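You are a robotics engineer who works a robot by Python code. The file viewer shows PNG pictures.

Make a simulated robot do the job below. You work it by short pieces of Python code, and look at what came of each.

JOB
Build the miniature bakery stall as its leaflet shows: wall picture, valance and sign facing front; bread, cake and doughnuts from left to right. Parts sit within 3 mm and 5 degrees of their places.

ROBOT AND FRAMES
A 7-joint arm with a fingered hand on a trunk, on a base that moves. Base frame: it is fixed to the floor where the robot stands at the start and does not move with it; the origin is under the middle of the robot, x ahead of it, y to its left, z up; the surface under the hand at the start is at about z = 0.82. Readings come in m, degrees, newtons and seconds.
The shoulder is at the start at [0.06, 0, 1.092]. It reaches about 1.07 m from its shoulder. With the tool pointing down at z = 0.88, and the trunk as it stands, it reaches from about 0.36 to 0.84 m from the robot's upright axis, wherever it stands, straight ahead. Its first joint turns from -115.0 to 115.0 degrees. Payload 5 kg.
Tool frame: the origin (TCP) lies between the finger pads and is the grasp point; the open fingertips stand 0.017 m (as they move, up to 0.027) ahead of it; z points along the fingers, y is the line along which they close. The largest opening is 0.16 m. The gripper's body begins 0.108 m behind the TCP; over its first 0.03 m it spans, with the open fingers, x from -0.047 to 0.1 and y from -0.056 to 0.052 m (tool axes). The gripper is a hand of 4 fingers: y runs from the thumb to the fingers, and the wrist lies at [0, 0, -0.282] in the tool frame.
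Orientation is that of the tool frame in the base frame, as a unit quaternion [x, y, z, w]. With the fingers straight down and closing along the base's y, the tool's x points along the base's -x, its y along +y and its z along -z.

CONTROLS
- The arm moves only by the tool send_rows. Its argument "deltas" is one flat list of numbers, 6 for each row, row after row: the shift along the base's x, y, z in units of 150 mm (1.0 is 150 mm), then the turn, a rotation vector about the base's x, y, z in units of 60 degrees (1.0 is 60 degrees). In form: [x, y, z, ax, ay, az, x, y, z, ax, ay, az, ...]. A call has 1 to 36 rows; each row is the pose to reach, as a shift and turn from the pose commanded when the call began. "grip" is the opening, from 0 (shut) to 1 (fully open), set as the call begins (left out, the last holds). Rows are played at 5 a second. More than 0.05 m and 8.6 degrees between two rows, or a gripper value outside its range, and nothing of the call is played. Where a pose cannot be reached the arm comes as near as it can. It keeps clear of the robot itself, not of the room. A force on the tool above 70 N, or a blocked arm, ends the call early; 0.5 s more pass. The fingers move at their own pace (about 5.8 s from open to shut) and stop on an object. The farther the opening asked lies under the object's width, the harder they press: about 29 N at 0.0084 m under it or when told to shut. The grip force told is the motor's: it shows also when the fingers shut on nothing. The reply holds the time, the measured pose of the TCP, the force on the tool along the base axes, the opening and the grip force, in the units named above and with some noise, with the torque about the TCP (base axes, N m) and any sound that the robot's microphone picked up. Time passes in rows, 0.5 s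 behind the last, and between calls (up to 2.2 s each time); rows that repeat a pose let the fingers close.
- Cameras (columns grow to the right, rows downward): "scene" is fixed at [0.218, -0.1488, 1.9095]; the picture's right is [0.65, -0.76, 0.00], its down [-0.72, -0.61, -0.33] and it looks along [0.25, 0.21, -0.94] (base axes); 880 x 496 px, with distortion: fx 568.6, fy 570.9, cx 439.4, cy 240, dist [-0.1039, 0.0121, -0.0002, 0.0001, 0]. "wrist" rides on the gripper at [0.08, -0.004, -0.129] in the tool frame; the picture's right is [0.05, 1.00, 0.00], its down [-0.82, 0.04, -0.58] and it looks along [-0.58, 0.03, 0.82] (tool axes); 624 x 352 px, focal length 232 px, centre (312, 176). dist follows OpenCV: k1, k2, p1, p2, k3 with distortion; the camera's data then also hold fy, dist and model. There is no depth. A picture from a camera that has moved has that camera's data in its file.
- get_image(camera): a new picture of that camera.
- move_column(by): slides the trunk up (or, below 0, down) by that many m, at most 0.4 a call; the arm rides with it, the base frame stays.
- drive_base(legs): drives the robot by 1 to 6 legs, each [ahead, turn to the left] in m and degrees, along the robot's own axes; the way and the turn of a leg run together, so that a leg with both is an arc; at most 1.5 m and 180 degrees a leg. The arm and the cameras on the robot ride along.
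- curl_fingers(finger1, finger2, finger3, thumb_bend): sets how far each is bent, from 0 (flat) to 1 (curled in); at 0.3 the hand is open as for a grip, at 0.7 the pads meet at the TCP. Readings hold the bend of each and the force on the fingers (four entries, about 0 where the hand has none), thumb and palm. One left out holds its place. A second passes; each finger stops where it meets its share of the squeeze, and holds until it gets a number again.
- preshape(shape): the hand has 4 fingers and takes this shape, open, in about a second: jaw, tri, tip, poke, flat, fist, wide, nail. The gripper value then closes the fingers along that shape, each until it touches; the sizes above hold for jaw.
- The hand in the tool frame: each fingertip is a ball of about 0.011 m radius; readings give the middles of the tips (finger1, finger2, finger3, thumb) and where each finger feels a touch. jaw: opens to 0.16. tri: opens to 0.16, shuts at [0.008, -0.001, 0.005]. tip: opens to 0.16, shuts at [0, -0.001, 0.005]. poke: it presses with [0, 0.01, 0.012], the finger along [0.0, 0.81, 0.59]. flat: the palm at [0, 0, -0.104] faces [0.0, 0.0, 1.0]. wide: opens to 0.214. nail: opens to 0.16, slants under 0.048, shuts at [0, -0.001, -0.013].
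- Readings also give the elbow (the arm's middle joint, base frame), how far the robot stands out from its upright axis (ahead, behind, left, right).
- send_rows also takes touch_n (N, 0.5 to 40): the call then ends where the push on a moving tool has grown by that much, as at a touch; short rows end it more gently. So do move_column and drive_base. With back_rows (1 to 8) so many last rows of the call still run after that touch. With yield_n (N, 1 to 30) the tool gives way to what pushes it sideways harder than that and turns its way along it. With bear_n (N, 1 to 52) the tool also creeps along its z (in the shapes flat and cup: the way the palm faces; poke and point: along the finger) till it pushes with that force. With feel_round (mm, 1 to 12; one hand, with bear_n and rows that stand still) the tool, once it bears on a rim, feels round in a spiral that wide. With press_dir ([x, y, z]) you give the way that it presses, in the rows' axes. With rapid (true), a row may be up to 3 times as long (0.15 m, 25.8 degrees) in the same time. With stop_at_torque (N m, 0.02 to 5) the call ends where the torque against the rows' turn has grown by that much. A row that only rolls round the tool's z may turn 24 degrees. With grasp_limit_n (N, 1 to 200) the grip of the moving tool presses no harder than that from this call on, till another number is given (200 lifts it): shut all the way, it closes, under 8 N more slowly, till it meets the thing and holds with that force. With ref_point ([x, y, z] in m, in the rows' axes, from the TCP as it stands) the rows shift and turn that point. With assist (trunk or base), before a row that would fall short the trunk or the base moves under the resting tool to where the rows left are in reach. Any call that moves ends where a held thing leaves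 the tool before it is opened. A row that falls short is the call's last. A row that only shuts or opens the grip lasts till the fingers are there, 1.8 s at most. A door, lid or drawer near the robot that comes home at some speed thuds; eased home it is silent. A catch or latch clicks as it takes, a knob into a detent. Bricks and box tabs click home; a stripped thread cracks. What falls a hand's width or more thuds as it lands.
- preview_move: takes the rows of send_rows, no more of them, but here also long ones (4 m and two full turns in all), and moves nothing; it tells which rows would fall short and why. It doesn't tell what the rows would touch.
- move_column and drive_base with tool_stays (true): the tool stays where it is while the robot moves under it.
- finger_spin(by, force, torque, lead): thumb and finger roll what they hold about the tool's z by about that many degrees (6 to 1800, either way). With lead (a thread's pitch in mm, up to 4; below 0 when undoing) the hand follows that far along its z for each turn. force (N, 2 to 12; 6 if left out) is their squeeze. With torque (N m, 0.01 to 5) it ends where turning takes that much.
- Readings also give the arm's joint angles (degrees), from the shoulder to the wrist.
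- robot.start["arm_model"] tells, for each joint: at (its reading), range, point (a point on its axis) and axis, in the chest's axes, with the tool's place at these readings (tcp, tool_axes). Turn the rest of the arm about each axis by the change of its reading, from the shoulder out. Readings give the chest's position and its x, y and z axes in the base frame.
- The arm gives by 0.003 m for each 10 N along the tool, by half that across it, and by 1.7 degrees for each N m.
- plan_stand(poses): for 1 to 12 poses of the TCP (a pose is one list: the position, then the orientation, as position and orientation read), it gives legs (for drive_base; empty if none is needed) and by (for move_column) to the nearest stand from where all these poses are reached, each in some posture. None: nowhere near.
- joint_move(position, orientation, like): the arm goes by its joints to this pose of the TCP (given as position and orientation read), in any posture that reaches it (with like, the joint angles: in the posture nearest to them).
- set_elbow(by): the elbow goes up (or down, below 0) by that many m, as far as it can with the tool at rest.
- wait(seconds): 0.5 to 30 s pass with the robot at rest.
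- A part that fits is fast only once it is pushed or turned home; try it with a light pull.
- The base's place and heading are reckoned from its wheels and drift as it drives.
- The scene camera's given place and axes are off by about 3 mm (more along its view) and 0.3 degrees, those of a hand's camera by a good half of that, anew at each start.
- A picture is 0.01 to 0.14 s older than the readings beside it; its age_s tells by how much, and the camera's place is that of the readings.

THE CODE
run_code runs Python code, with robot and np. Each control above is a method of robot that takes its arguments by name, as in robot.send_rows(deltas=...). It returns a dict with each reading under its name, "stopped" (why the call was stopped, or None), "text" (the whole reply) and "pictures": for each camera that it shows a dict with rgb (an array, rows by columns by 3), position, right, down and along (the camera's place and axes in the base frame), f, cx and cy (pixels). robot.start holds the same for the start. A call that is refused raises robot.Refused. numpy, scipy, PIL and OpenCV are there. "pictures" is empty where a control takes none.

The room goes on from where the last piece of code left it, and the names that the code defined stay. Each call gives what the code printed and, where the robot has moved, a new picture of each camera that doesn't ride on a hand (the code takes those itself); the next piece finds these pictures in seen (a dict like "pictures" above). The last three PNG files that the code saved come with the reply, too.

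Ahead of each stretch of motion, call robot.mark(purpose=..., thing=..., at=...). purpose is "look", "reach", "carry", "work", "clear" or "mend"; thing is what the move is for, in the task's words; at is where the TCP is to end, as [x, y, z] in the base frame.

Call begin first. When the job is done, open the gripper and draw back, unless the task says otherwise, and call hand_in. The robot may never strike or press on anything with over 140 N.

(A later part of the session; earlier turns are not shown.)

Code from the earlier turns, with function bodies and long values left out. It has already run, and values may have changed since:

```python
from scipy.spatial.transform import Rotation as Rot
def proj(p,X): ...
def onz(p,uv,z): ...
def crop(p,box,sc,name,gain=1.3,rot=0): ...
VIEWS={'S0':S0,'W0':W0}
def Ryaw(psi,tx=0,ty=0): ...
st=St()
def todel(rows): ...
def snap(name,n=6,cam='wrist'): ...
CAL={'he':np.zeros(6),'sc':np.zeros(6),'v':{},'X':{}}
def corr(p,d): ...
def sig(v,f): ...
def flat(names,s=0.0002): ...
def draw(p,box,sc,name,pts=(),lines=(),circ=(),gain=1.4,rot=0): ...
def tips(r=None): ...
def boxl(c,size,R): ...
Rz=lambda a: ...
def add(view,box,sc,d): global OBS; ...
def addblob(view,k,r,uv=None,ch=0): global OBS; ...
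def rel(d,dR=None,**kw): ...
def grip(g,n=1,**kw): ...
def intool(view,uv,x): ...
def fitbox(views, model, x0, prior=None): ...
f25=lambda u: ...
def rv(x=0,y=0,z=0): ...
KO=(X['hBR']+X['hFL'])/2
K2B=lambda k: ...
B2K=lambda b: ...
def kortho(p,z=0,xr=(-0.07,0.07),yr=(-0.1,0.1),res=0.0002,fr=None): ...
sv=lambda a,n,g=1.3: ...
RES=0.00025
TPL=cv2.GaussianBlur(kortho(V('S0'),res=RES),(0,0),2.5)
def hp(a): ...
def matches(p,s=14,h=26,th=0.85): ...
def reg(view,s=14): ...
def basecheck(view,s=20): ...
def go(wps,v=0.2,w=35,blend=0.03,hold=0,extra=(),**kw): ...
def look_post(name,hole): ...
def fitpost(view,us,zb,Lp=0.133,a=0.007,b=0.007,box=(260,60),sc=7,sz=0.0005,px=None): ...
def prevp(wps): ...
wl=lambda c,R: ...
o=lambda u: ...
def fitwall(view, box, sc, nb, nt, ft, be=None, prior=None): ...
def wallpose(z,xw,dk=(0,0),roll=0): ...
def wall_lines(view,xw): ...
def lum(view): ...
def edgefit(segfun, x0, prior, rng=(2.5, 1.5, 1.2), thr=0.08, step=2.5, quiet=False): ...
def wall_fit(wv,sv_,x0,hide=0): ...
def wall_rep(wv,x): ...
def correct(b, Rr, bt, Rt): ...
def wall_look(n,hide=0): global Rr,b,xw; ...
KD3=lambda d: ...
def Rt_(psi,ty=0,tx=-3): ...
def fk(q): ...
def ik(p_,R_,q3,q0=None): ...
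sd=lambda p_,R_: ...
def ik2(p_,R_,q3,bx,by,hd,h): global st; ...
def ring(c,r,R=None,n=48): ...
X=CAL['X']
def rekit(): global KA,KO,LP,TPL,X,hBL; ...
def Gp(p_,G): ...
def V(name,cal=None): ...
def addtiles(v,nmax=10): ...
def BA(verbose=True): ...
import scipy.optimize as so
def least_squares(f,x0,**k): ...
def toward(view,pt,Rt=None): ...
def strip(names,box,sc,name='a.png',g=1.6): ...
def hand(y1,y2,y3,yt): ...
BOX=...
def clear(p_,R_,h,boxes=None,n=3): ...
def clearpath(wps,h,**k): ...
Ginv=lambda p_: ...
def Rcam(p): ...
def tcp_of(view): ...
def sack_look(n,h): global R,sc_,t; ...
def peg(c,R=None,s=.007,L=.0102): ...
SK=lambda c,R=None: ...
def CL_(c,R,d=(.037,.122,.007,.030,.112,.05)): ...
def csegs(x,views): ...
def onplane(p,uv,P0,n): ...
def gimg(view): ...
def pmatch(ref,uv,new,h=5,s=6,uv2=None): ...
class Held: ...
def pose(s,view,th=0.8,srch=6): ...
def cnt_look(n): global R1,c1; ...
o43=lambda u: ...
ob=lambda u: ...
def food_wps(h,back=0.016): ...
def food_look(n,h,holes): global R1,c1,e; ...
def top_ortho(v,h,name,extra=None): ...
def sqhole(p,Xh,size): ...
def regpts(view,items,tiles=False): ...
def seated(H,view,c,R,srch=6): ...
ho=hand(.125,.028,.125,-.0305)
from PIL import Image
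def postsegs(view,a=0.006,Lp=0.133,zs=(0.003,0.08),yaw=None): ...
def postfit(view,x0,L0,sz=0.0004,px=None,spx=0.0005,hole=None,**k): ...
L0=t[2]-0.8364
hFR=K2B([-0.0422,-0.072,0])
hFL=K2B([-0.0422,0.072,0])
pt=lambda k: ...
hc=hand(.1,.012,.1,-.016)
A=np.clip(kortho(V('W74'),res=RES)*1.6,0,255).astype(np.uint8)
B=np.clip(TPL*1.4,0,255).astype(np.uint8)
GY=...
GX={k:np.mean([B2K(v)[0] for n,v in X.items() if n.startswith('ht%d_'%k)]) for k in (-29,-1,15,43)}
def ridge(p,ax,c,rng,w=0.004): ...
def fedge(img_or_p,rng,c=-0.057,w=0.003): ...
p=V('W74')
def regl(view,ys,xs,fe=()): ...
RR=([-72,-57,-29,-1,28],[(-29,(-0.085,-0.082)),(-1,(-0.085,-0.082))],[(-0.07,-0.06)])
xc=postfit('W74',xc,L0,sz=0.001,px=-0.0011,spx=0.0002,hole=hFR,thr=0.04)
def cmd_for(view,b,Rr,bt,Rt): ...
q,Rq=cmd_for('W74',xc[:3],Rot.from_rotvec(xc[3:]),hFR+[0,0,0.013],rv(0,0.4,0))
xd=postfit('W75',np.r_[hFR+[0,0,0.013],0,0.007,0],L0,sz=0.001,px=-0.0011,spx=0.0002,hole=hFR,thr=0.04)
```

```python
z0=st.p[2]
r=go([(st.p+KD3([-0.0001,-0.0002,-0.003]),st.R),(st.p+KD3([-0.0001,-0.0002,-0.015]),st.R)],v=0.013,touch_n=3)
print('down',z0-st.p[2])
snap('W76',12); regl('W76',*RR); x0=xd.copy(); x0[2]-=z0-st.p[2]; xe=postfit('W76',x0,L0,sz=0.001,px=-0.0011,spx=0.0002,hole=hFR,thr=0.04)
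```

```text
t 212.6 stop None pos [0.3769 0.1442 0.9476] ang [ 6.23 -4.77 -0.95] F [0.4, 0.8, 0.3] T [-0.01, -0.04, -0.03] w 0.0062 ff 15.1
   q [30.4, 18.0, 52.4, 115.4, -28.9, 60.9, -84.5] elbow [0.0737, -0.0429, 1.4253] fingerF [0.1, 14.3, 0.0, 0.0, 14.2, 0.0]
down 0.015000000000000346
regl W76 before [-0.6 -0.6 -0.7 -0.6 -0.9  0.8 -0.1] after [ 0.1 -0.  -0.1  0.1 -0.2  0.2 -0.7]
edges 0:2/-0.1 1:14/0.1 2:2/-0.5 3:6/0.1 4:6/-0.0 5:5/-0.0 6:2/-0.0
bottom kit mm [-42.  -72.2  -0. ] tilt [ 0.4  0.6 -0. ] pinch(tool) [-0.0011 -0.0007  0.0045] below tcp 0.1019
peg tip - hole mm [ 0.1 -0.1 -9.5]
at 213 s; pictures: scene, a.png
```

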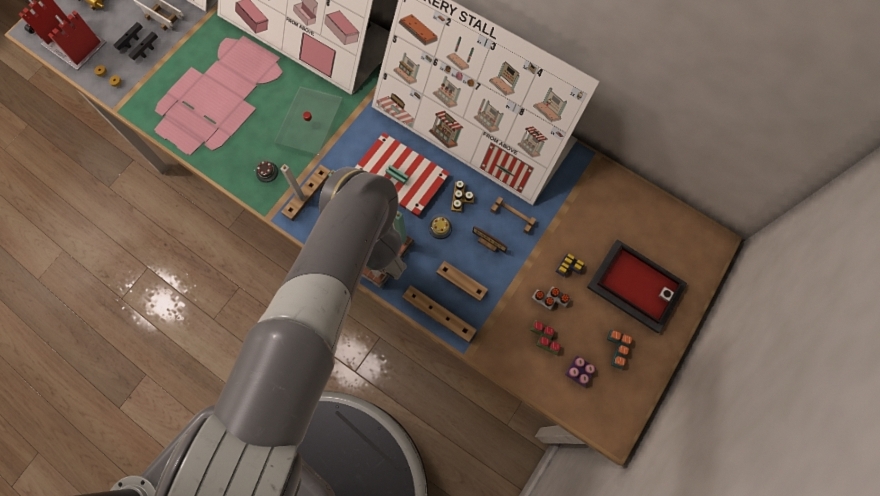

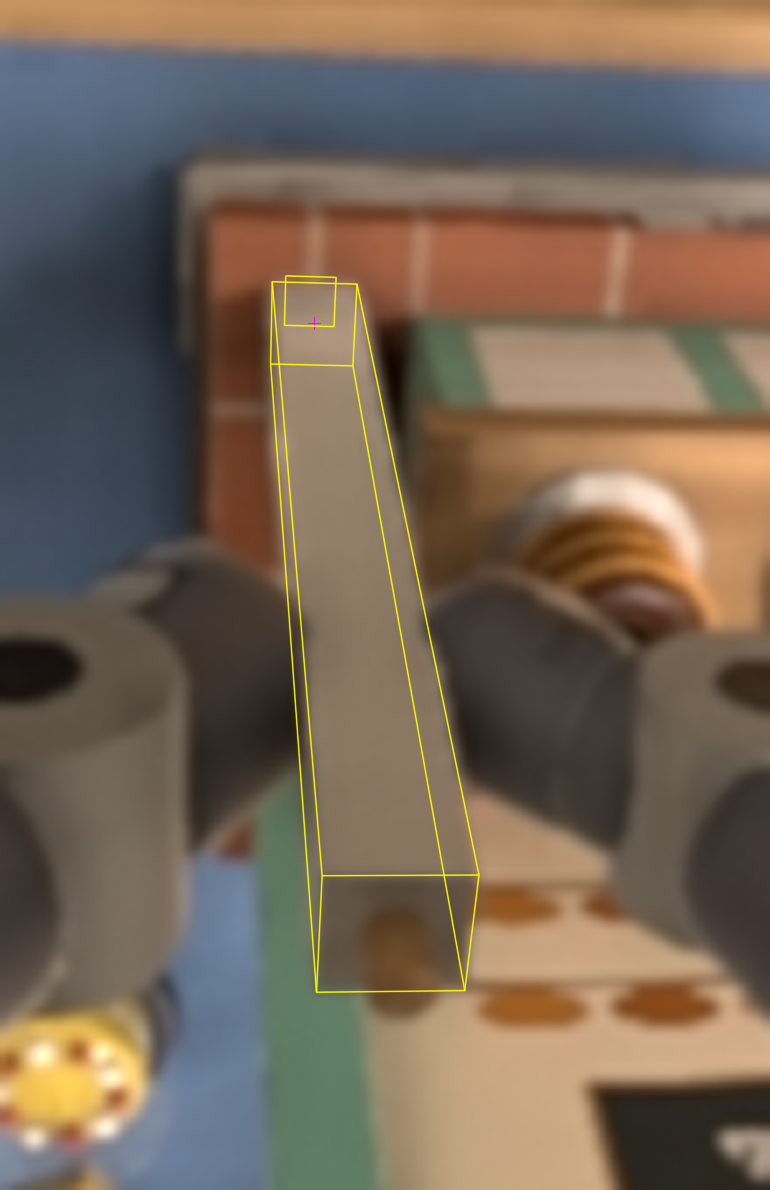

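```python
robot.mark(purpose='clear',thing='front post',at=(st.p+[0,0,0.068]).tolist())
r=grip(0.036,1)
snap('W77',12); regl('W77',*RR); t,_=tcp_of('W77'); xf=postfit('W77',xe,t[2]-KO[2],sz=0.0002,hole=hFR,thr=0.04)
BOX.pop('w2'); BOX['pFR']=((-0.0422,-0.072,0.0705),(0.012,0.012,0.141))
W1=K2B([0.0035,0.1601,-0.0081])
Rp_=Ryaw(6.2,-4.2)
pg=np.r_[W1[:2],0.9355]-Rp_.apply([-0.0003,-0.0007,0.0045]); pgc=pg+[-0.0007,0.0022,0.0005]
wps=[(st.p+[0,0,0.058],st.R),(st.p+[0,0,0.072]+KD3([0,0.012,0]),st.R),(K2B([-0.03,0.07,0.178]),Rp_),(pgc+KD3([-0.003,-0.01,0.075]),Rp_),(pgc+[0,0,0.045],Rp_),(pgc,Rp_)]
print(clearpath(wps,ho)); print(clearpath(wps,ho,boxes={k:BOX[k] for k in ('pBL','wall','pBR')}))
print(robot.preview_move(deltas=todel(wps))['text'][:200])
```

```text
t 214.3 stop None pos [0.3769 0.1444 0.9472] ang [ 6.23 -4.66 -0.83] F [-0.4, -0.2, -0.1] T [0.01, 0.0, 0.04] w 0.0356 ff 0.0
   q [30.3, 18.0, 52.4, 115.4, -28.9, 60.9, -84.5] elbow [0.0744, -0.0442, 1.4223] fingerF [0.0, 0.0, 0.0, 0.0, 0.1, 0.1]
   fingertips [[0.0299, 0.1203, -0.0114], [0.0, 0.029, 0.0062], [-0.0295, 0.1207, -0.0118], [0.0, -0.0312, 0.0035]]
regl W77 before [-0.2 -0.3 -0.4 -0.3 -0.6  0.8  0.6 -0.1] after [ 0.1  0.  -0.   0.1 -0.2  0.2 -0.  -0.7]
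edges 0:3/0.0 1:15/0.0 2:2/-0.4 3:6/-0.3 4:6/0.0 5:5/0.1 6:2/-0.0
bottom kit mm [-41.7 -72.1   0. ] tilt [0.1 0.6 0.2] pinch(tool) [-0.0015 -0.0001  0.0045] below tcp 0.1015
peg tip - hole mm [ 0.4 -0.1 -9.5]
[(8.9, ('w1', 'th')), (9.3, ('pFR', 'th')), (16.5, ('pBL', 'th')), (17.3, ('w1', 'f2'))]
[(16.5, ('pBL', 'th')), (33.3, ('wall', 'th')), (38.8, ('pBL', 'f3')), (43.7, ('wall', 'f3'))]
every row is in reach
fingertips at the last pose, as now bent (base frame): [[0.355, 0.497, 0.96], [0.394, 0.41, 0.935], [0.414, 0.503, 0.96], [0.401, 0.35, 0.933]]
at 214 s; pictures: scene, a.png
```

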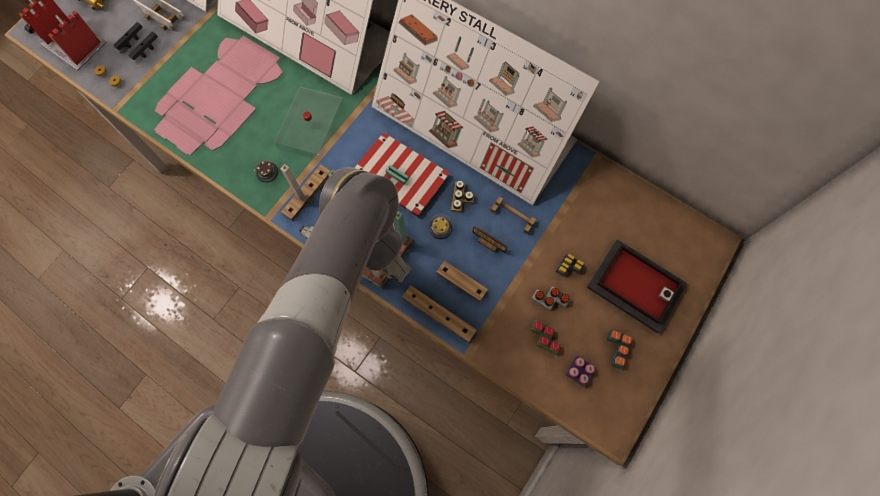

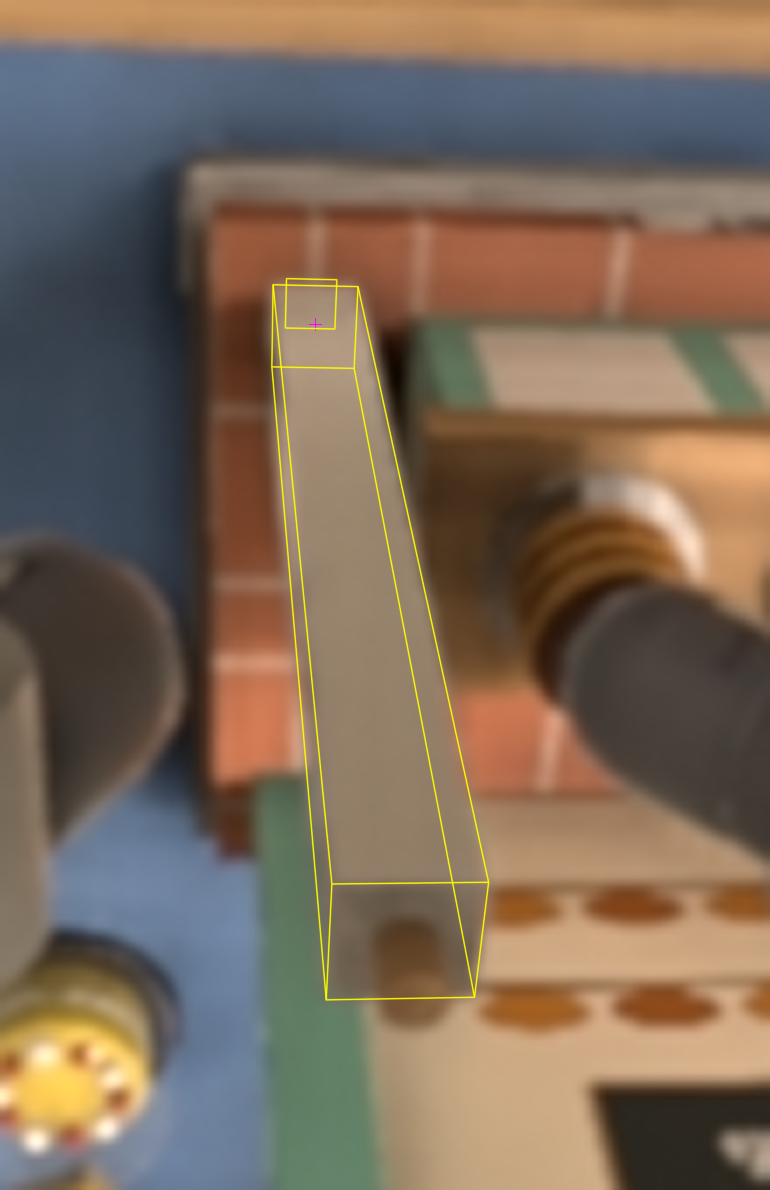

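```python
r=go(wps[:2],v=[0.08,0.1],blend=0.012)
snap('W78',12)
robot.mark(purpose='reach',thing='front post',at=pg.tolist())
r=go(wps[2:],v=[0.18,0.15,0.1,0.06],blend=0.015)
snap('W79',12); snap('S79',4,cam='scene'); reg('W79')
t,R=tcp_of('W79'); L0=t[2]-0.8364
xa=postfit('W79',np.r_[W1,0,0.01,0],L0,sz=0.0001,thr=0.04,rng=(3.5,2,1.2))
crop(V('W78'),(0,0,624,352),2,'b.png',1.4); crop(V('W79'),(0,0,624,352),2,'c.png',1.4)
```

```text
t 216.0 stop None pos [0.3753 0.1577 1.0163] ang [ 6.23 -4.55 -0.82] F [0.2, 0.5, -0.5] T [-0.01, -0.01, -0.02] w 0.0356 ff 0.1
   q [32.2, 12.0, 54.9, 109.7, -26.4, 72.3, -91.4] elbow [0.0392, -0.0278, 1.4358] fingerF [0.0, 0.0, 0.0, 0.0, 0.0, 0.0]
t 218.9 stop None pos [0.3973 0.3814 0.9388] ang [ 6.08 -4.13  0.01] F [-0.1, 0.3, 0.2] T [-0.05, -0.03, -0.02] w 0.0357 ff 0.0
   q [-4.7, 37.9, 47.8, 90.4, -47.6, 72.9, -58.2] elbow [0.1932, 0.0518, 1.3526] fingerF [0.1, 0.0, 0.1, 0.1, 0.0, 0.0]
reg W79 5 shift mm [-0.28  0.79  0.  ] corr [-0.1  0.2 -0.1 -0.5 -2.1 -0.1] rms 0.09
edges 0:3/-0.0 1:14/-0.0 2:2/0.0 3:6/0.0 4:6/-0.0 5:5/-0.1 6:2/0.1
bottom kit mm [  3.6 159.7  -8.1] tilt [-0.1  0.6 -0.5] pinch(tool) [-0.0014 -0.0004  0.0045] below tcp 0.1017
at 219 s; pictures: scene, a.png, b.png, c.png
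```

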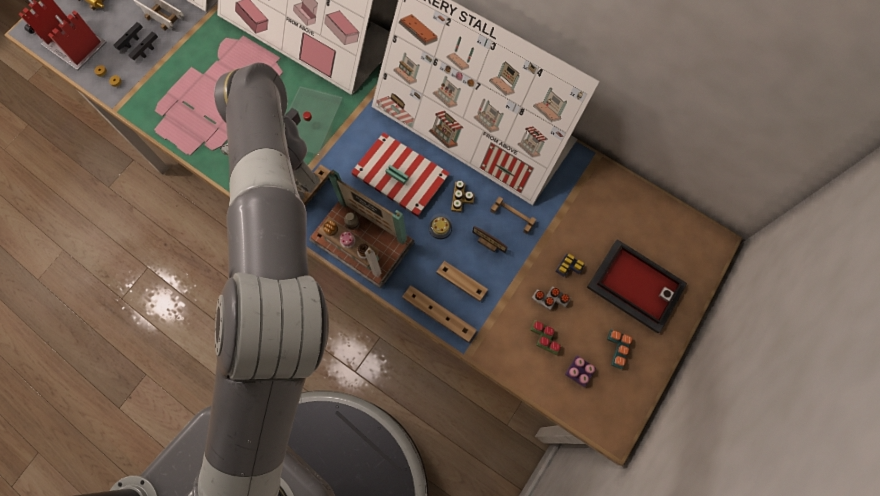

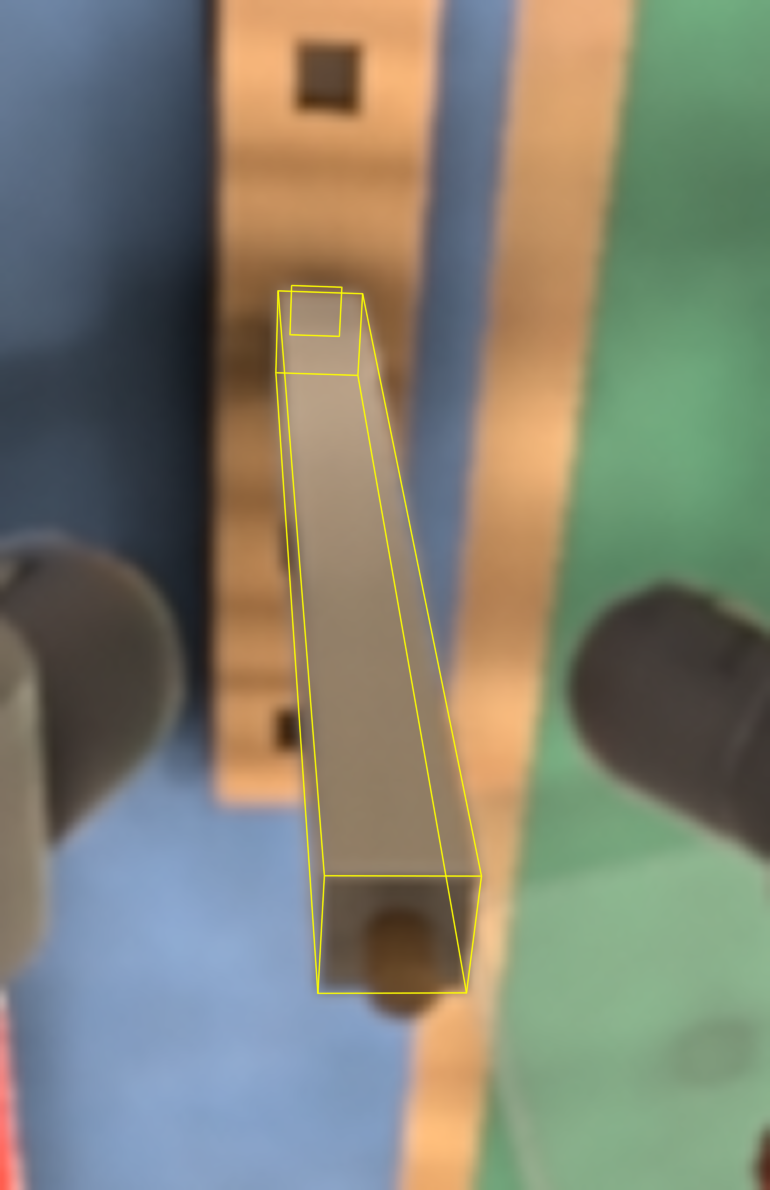

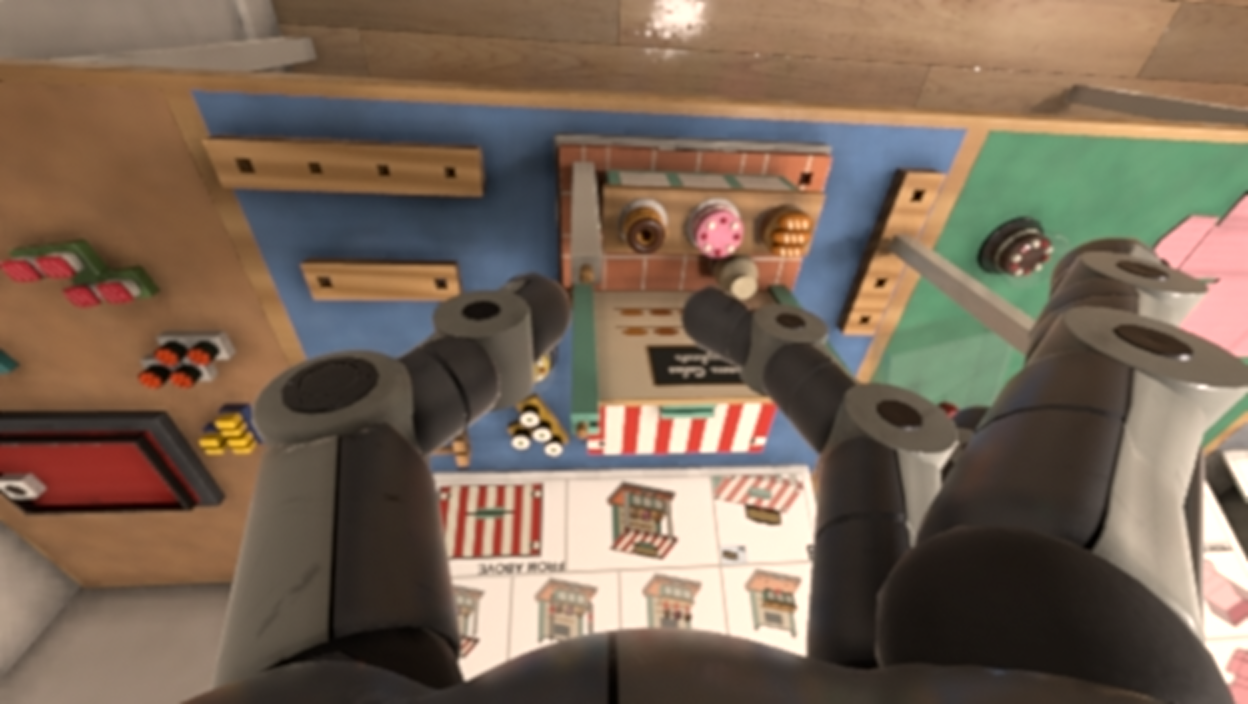

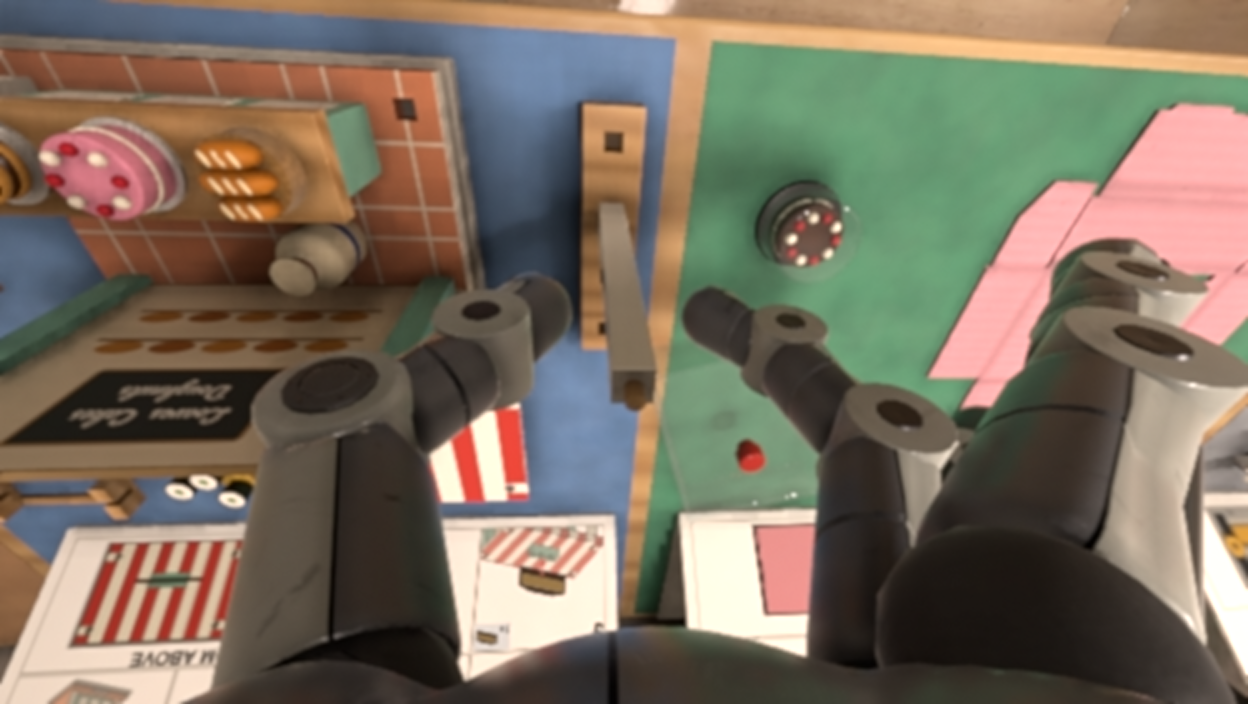

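```python
r=grip(0,1,grasp_limit_n=15)
snap('W80',12); reg('W80'); xb=postfit('W80',xa,L0,sz=0.0002,thr=0.04)
t,R=tcp_of('W80'); PX=R.inv().apply(xb[:3]+Rot.from_rotvec(xb[3:]).apply([0,0,L0-0.0045])-t)[0]
if r['finger_force']>10 and 0.003<r['gripper_width']<0.013:
    d=st.p-xb[:3]; Rq=st.R
    wps=[(st.p+[0,0,0.013],Rq),(pt([0.0,0.153,0.022]),Rq),(pt([-0.038,0.095,0.025]),Rq),(pt([-0.042,0.074,0.021]),Rq),(pt([-0.042,0.0728,0.014]),Rq)]
    bx={k:v for k,v in BOX.items() if k!='w1'}; print(clearpath(wps,hc,boxes=bx))
    robot.mark(purpose='carry',thing='front post',at=pt([-0.0422,0.072,0]).tolist())
    r=go(wps,v=[0.018,0.06,0.1,0.06,0.025],blend=0.01)
    RL=([-1,28,43,72],[(-29,(0.082,0.085)),(-1,(0.082,0.085))],[(0.047,0.068)])
    snap('W81',12); regl('W81',*RL); x0=xb.copy(); x0[:3]+=tcp_of('W81')[0]-tcp_of('W80')[0]
    xc=postfit('W81',x0,L0,sz=0.002,px=PX,spx=0.0002,hole=hFL,thr=0.04,rng=(4,2,1.2))
```

```text
t 220.8 stop None pos [0.3972 0.3815 0.939 ] ang [ 6.08 -4.13 -0.1 ] F [-0.8, 0.2, -0.3] T [0.02, -0.01, 0.01] w 0.0084 ff 15.2
   q [-4.7, 37.8, 47.8, 90.4, -47.6, 72.9, -58.2] elbow [0.1932, 0.0518, 1.3526] fingerF [0.0, 13.4, 0.1, 0.0, 13.5, 0.1]
   fingertips [[0.0303, 0.1146, -0.0078], [-0.0002, 0.0127, 0.0064], [-0.0305, 0.1133, -0.0057], [0.0001, -0.0169, 0.0038]]
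reg W80 5 shift mm [-0.22  0.79  0.  ] corr [-0.2  0.2 -0.1 -0.4 -2.   0.1] rms 0.09
edges 0:3/0.0 1:15/0.1 2:2/-0.4 3:5/-0.1 4:6/0.0 5:5/-0.0 6:2/-0.1
bottom kit mm [  3.6 160.1  -7.8] tilt [-0.4  0.7  0.2] pinch(tool) [-0.0019  0.0004  0.0046] below tcp 0.1017
[(21.0, ('pBL', 'th')), (30.8, ('bread', 'th')), (38.0, ('wall', 'th')), (49.0, ('counter', 'th'))]
t 223.9 stop None pos [0.3615 0.2896 0.9616] ang [ 6.19 -4.02  0.13] F [-0.2, -0.3, 0.2] T [-0.01, -0.01, 0.02] w 0.008 ff 15.3
   q [10.4, 25.3, 52.8, 105.5, -38.2, 68.0, -65.1] elbow [0.1279, 0.0011, 1.407] fingerF [0.0, 13.5, 0.0, 0.0, 13.3, 0.0]
regl W81 before [-0.6 -0.9 -0.9 -1.5 -0.2] after [ 0.3 -0.1  0.  -0.6 -0. ]
edges 0:3/-0.0 1:13/0.1 2:2/-0.2 3:5/-0.1 4:6/0.0 5:5/-0.0 6:1/-0.1
bottom kit mm [-42.7  72.8  15.1] tilt [-0.5  1.4  0.2] pinch(tool) [-0.0019  0.0003  0.0046] below tcp 0.102
peg tip - hole mm [-0.7  0.8  5.6]
at 224 s; pictures: scene, a.png
```

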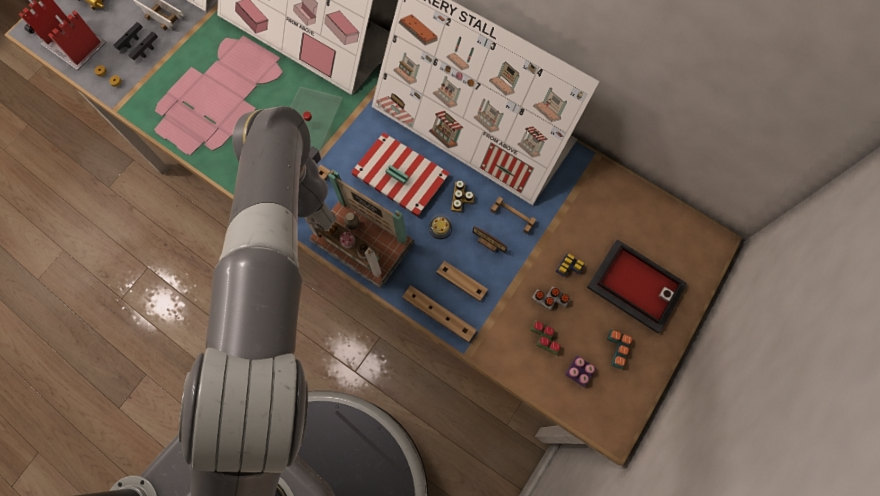

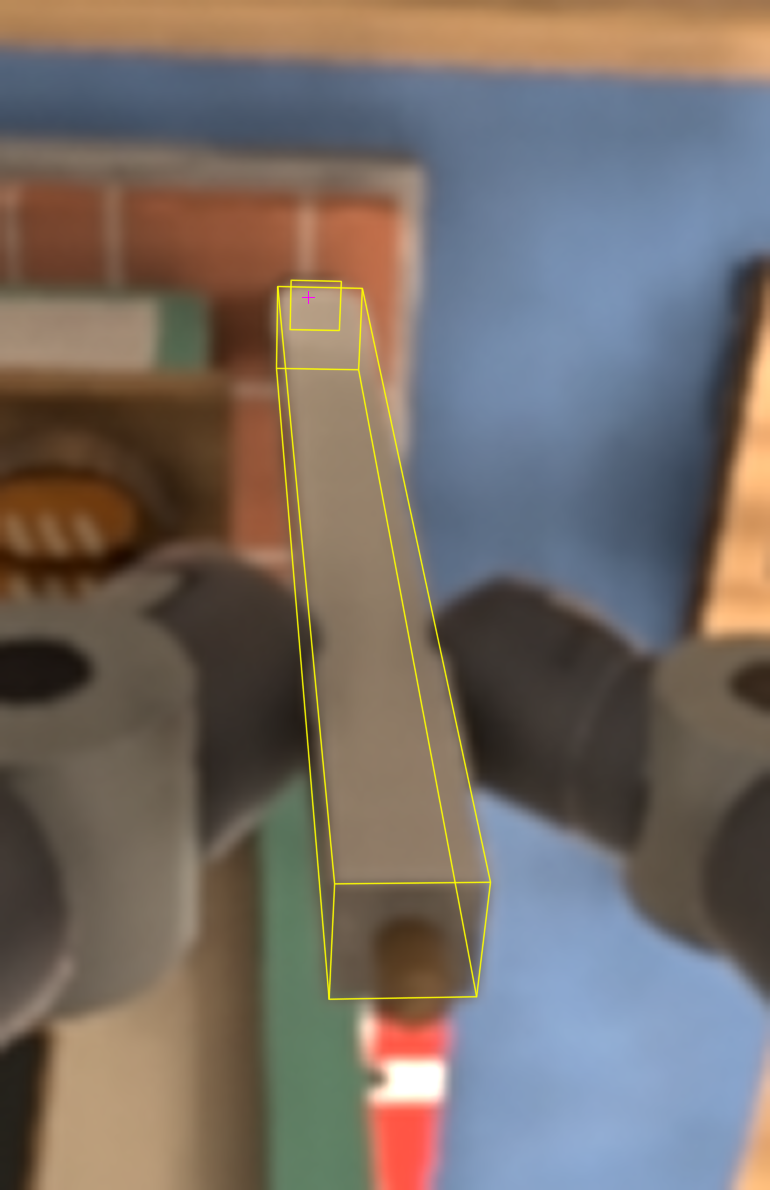

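```python
RL=([28,43,72],[(-29,(0.0625,0.065)),(-1,(0.064,0.068)),(-29,(0.0838,0.0852))],[(0.047,0.068)])
regl('W81',*RL); xc=postfit('W81',xc,L0,sz=0.001,px=PX,spx=0.0002,hole=hFL,thr=0.04)
p=V('W81'); print(ridge(p,1,GY[72],(-0.054,-0.049)))
for v in ('W79','W72'): p=V(v); print(v,ridge(p,1,GY[72],(-0.054,-0.049)),B2K(sqhole(p,hFL,.0084)),ridge(p,0,GX[-29],(0.076,0.084)),fedge(p,(0.047,0.068)))
p=V('W81'); print(fedge(p,(0.047,0.068)))
```

```text
regl W81 before [-0.9 -0.9 -1.5  1.1  1.1 -0.2] after [ 0.   0.1 -0.6  0.1  0.1 -1.2]
edges 0:3/-0.0 1:13/0.1 2:2/-0.2 3:5/-0.1 4:6/0.0 5:5/-0.0 6:1/-0.1
bottom kit mm [-43.6  72.9  14.5] tilt [-0.5  1.5  0.3] pinch(tool) [-0.0019  0.0003  0.0046] below tcp 0.102
peg tip - hole mm [-1.7  0.8  5. ]
(np.float64(-0.0006727429152060408), np.float64(0.35886514359775923))
W79 (np.float64(-0.0007350214917029915), np.float64(0.4350631491800536)) [-0.0419  0.072   0.    ] (np.float64(0.0007452922897460412), np.float64(0.4569463907041147)) -0.0563
W72 (np.float64(-0.0008305875920284729), np.float64(0.41698701520768555)) [-0.0419  0.0721  0.    ] (np.float64(0.0007411112404382739), np.float64(0.4070083403476161)) -0.0572
-0.0583
at 224 s; pictures: a.png
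```

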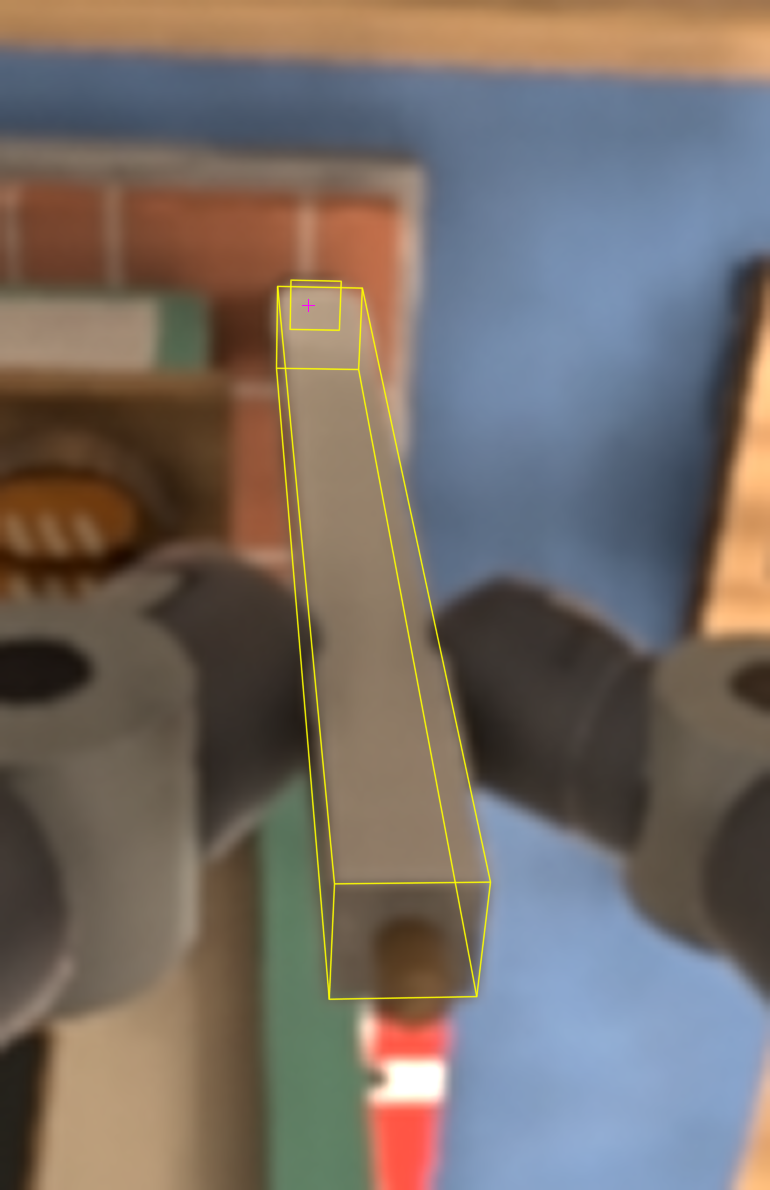

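```python
z0=st.p[2]
r=go([(st.p+KD3([0.0013,-0.0008,-0.0025]),st.R),(st.p+KD3([0.0013,-0.0008,-0.016]),st.R)],v=[0.008,0.013],touch_n=3,blend=0.001)
print('down',z0-st.p[2])
snap('W82',12); regl('W82',*RL); x0=xc.copy(); x0[:3]+=tcp_of('W82')[0]-tcp_of('W81')[0]; xe=postfit('W82',x0,L0,sz=0.001,px=PX,spx=0.0002,hole=hFL,thr=0.04)
```

```text
t 225.8 stop None pos [0.3631 0.2881 0.9446] ang [ 6.19 -4.02  0.13] F [1.0, -0.5, 2.6] T [-0.03, 0.01, 0.01] w 0.0085 ff 14.7
   q [9.7, 26.6, 51.9, 106.3, -38.8, 65.8, -63.7] elbow [0.134, 0.0036, 1.3977] fingerF [0.0, 13.7, 0.0, 0.1, 13.7, 0.1]
down 0.016000000000000014
regl W82 before [-0.6 -0.5 -1.2  0.2 -0.5] after [ 0.   0.1 -0.5  0.1 -0.6]
edges 0:3/-0.1 1:12/0.1 2:2/-0.5 3:6/-0.1 4:6/-0.1 5:5/-0.1 6:2/0.2
bottom kit mm [-41.6  72.3   0.1] tilt [-0.1  1.2 -0.2] pinch(tool) [-0.0019  0.0003  0.0045] below tcp 0.1013
peg tip - hole mm [ 0.4  0.3 -9.4]
at 226 s; pictures: scene, a.png
```

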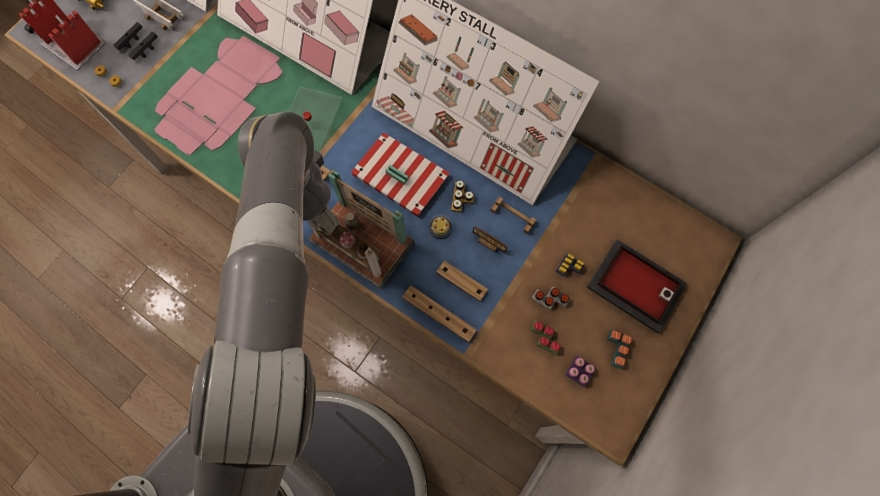

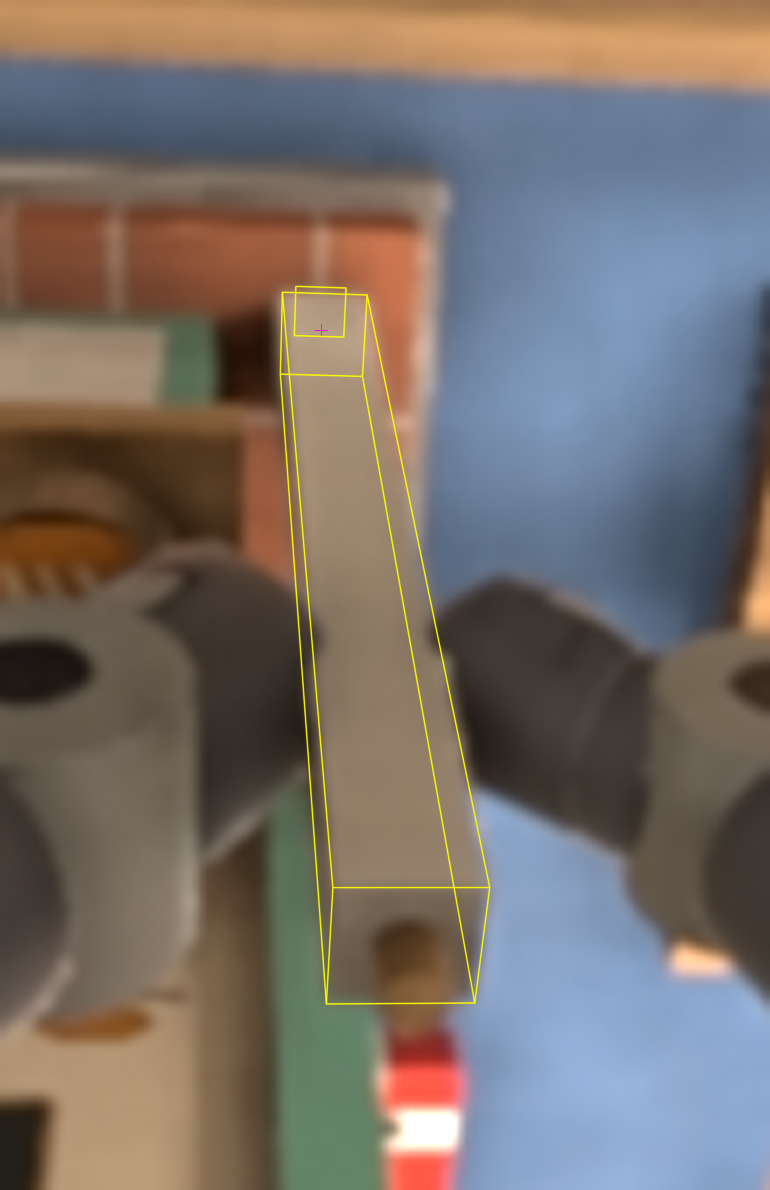

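```python
ac=np.array([0.572,0.256,0.845])
for v in VIEWS:
    if v[0]=='W':
        p=V(v); u=proj(p,ac)[0]; 
        if 0<u[0]<624 and 0<u[1]<352 and (ac-p['position'])@p['along']>0: print(v,np.round(u),np.round(p['position'],3),round(np.linalg.norm(p['position']-ac),3))
crop(V('S65'),(335,120,465,230),9,'a.png',1.4)
crop(V('W26'),(0,0,624,352),2,'b.png',1.4); crop(V('W21'),(0,0,624,352),2,'c.png',1.4)
```

```text
W0 [259. 123.] [0.385 0.35  1.279] 0.482
W1 [212. 156.] [0.382 0.371 1.135] 0.365
W2 [189. 183.] [0.385 0.374 1.065] 0.312
W3 [187. 181.] [0.388 0.375 1.064] 0.31
W4 [202. 163.] [0.389 0.373 1.105] 0.339
W5 [264. 188.] [0.367 0.278 1.097] 0.325
W11 [203. 183.] [0.354 0.362 1.114] 0.363
W12 [192. 203.] [0.355 0.362 1.071] 0.331
W13 [268. 173.] [0.368 0.274 1.136] 0.356
W14 [265. 186.] [0.368 0.275 1.101] 0.328
W15 [262. 192.] [0.366 0.276 1.088] 0.319
W16 [271. 160.] [0.367 0.279 1.168] 0.383
W21 [211.  69.] [0.482 0.129 1.214] 0.401
W22 [208.  73.] [0.482 0.135 1.203] 0.389
W23 [207.  76.] [0.483 0.135 1.191] 0.378
W24 [191.  94.] [0.486 0.134 1.127] 0.319
W25 [174. 119.] [0.485 0.133 1.067] 0.268
W26 [194.  90.] [0.485 0.133 1.143] 0.334
W27 [75. 72.] [0.363 0.134 1.144] 0.385
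W28 [354. 243.] [ 0.327 -0.152  1.005] 0.502
W29 [357. 269.] [ 0.327 -0.149  0.954] 0.486
W30 [357. 269.] [ 0.327 -0.149  0.954] 0.486
W31 [352. 238.] [ 0.327 -0.147  1.014] 0.501
W32 [287. 211.] [0.308 0.215 0.978] 0.298
W33 [284. 216.] [0.309 0.218 0.972] 0.295
W34 [285. 216.] [0.309 0.217 0.971] 0.294
W35 [250. 229.] [0.308 0.086 0.976] 0.341
W36 [248. 237.] [0.311 0.086 0.962] 0.333
W37 [332. 239.] [0.272 0.141 0.964] 0.343
W38 [332. 238.] [0.274 0.141 0.964] 0.341
W39 [285. 213.] [0.309 0.214 0.978] 0.298
W40 [284. 218.] [0.31  0.216 0.972] 0.294
W41 [284. 218.] [0.31  0.216 0.972] 0.294
W42 [277. 224.] [0.312 0.208 0.963] 0.289
W43 [281. 201.] [0.264 0.194 1.022] 0.361
W44 [497. 213.] [ 0.39  -0.008  1.036] 0.373
W45 [510. 232.] [ 0.391 -0.006  1.007] 0.358
W46 [510. 231.] [ 0.391 -0.006  1.008] 0.358
W47 [487. 203.] [ 0.391 -0.005  1.053] 0.38
W48 [316. 246.] [0.294 0.201 1.031] 0.339
W49 [316. 254.] [0.294 0.2   1.017] 0.332
W50 [317. 232.] [0.29  0.198 1.058] 0.358
W51 [294. 265.] [ 0.351 -0.124  0.984] 0.461
W52 [293. 283.] [ 0.352 -0.122  0.952] 0.45
W53 [293. 285.] [ 0.352 -0.122  0.949] 0.45
W54 [294. 285.] [ 0.352 -0.122  0.951] 0.45
W55 [294. 260.] [ 0.352 -0.123  0.995] 0.463
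W56 [150. 171.] [0.338 0.155 1.026] 0.313
W57 [149. 178.] [0.337 0.153 1.017] 0.309
W58 [150. 176.] [0.337 0.153 1.02 ] 0.31
W59 [264. 258.] [ 0.344 -0.042  0.974] 0.397
W60 [263. 272.] [ 0.344 -0.042  0.953] 0.391
W61 [263. 272.] [ 0.344 -0.042  0.954] 0.391
W62 [189. 183.] [0.337 0.112 1.025] 0.329
W63 [186. 190.] [0.337 0.112 1.014] 0.323
W64 [186. 190.] [0.336 0.112 1.014] 0.324
W65 [278. 278.] [ 0.348 -0.081  0.953] 0.418
W66 [279. 277.] [ 0.348 -0.082  0.955] 0.42
W67 [279. 277.] [ 0.348 -0.082  0.954] 0.42
W68 [216. 189.] [0.341 0.069 1.039] 0.355
W69 [214. 202.] [0.339 0.072 1.018] 0.344
W70 [215. 202.] [0.34  0.071 1.018] 0.344
W71 [214. 202.] [0.34  0.071 1.018] 0.343
W72 [201. 240.] [0.287 0.356 1.067] 0.375
W73 [202. 240.] [0.288 0.355 1.067] 0.374
W74 [358. 232.] [0.299 0.124 1.094] 0.392
W75 [357. 230.] [0.299 0.12  1.087] 0.389
W76 [359. 236.] [0.298 0.119 1.074] 0.382
W77 [359. 237.] [0.298 0.119 1.073] 0.382
W78 [343. 205.] [0.297 0.132 1.144] 0.425
W79 [196. 225.] [0.321 0.357 1.067] 0.35
W80 [196. 225.] [0.32  0.357 1.067] 0.35
W81 [266. 234.] [0.285 0.266 1.09 ] 0.378
W82 [266. 242.] [0.286 0.265 1.075] 0.367
at 226 s; pictures: a.png, b.png, c.png
```

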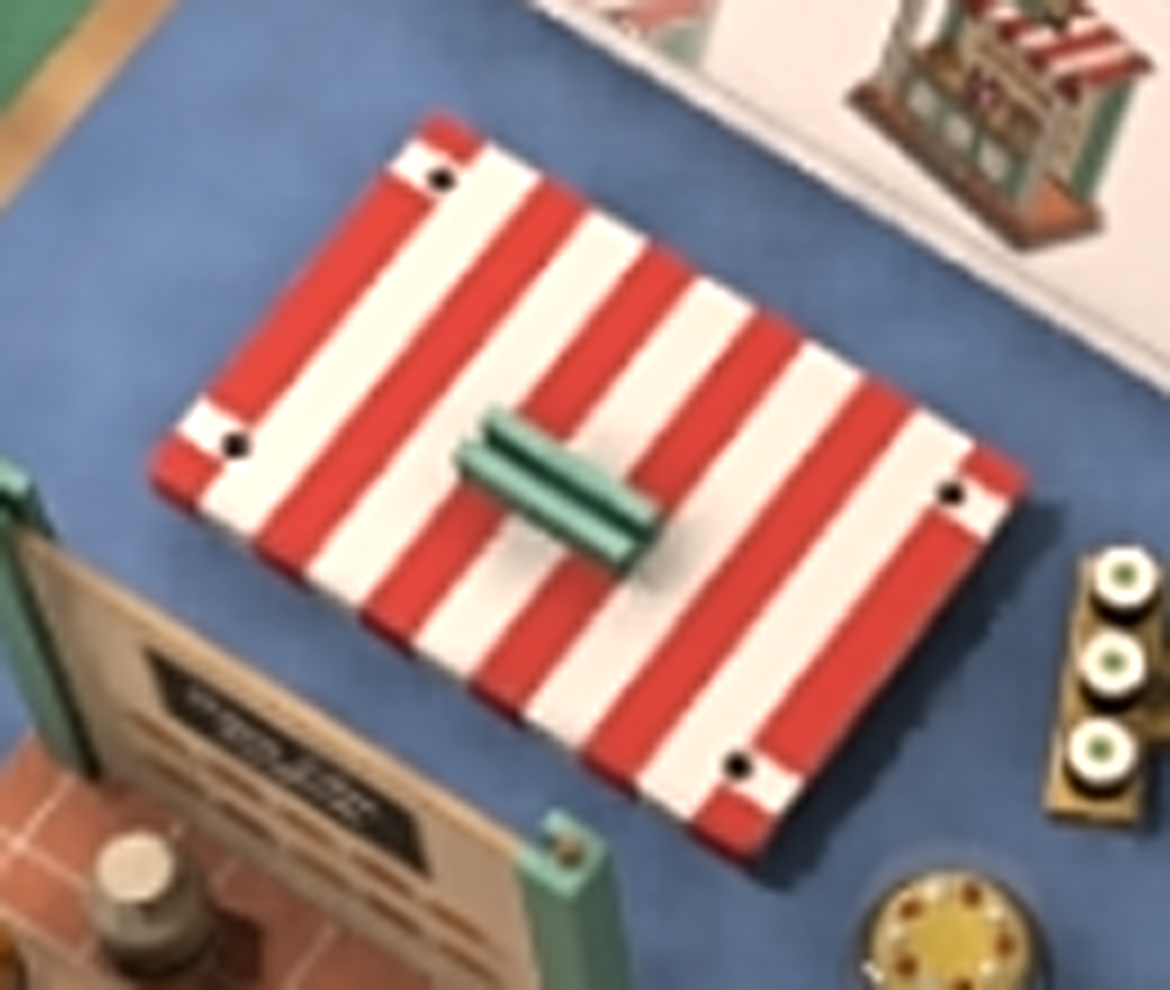

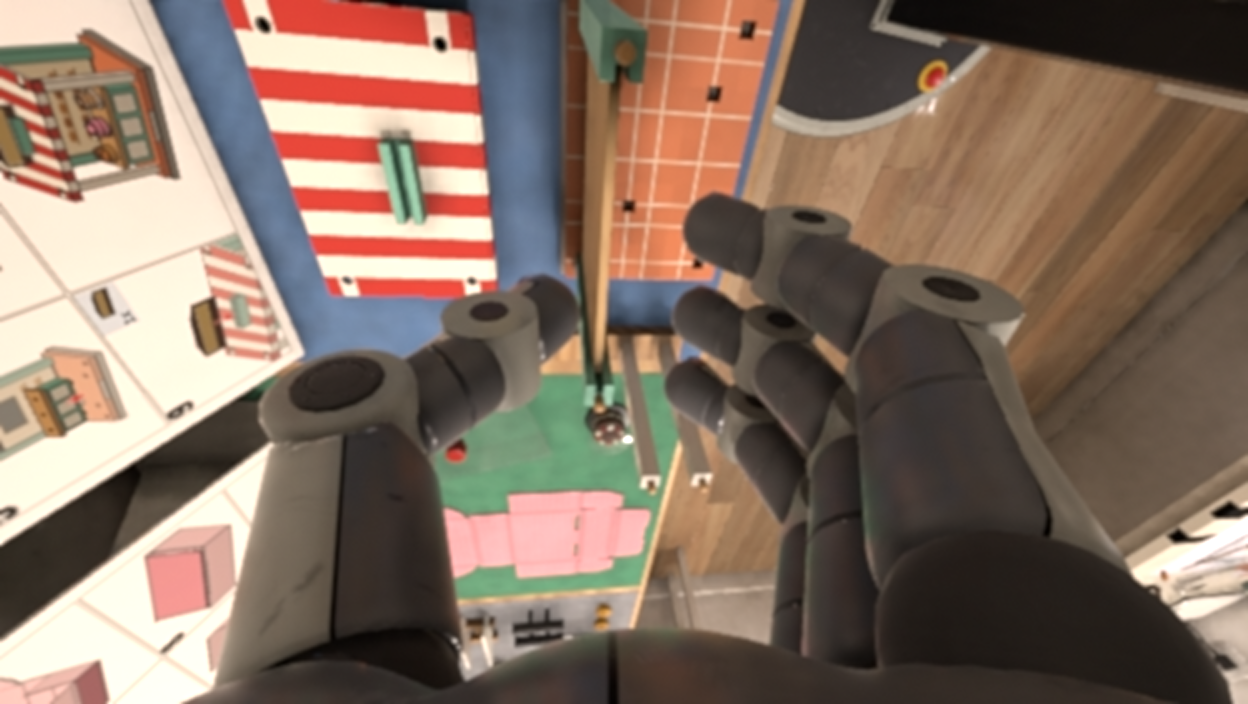

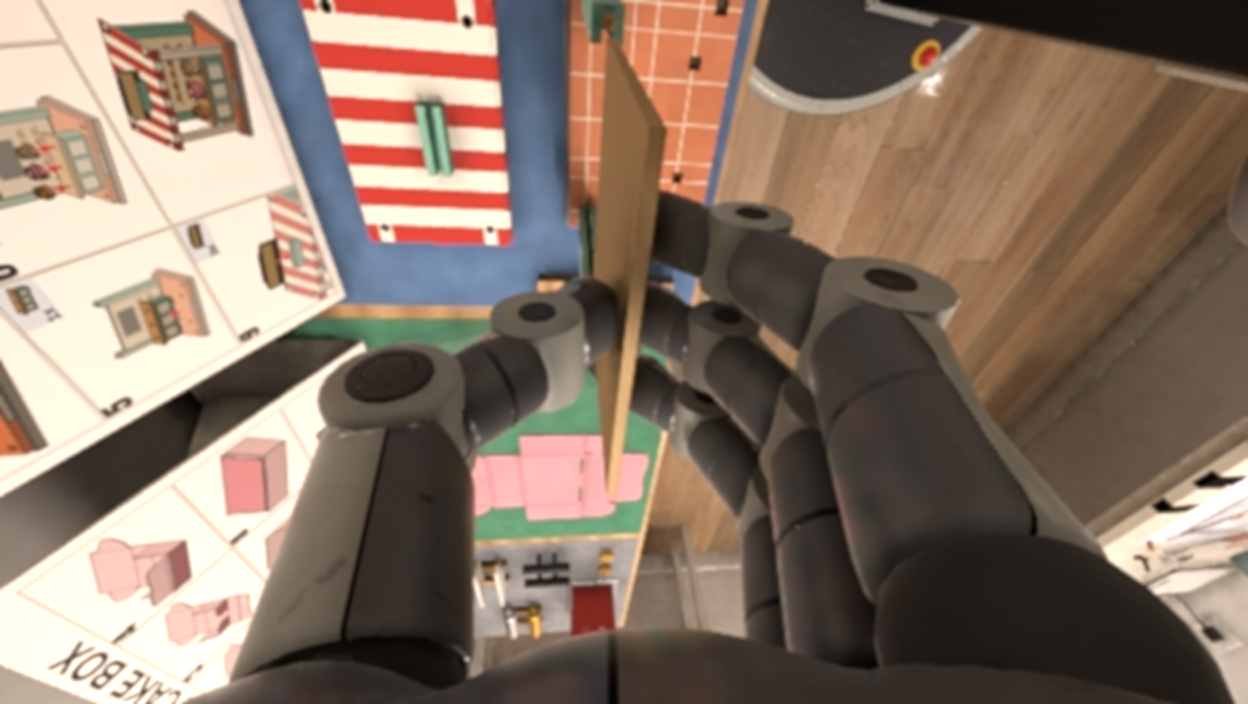

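```python
crop(V('W25'),(90,20,260,200),6,'a.png',1.1); crop(V('W5'),(190,140,350,230),7,'b.png',1.2); crop(V('W27'),(0,0,150,150),7,'c.png',1.1)
```

```text
at 226 s; pictures: a.png, b.png, c.png
```

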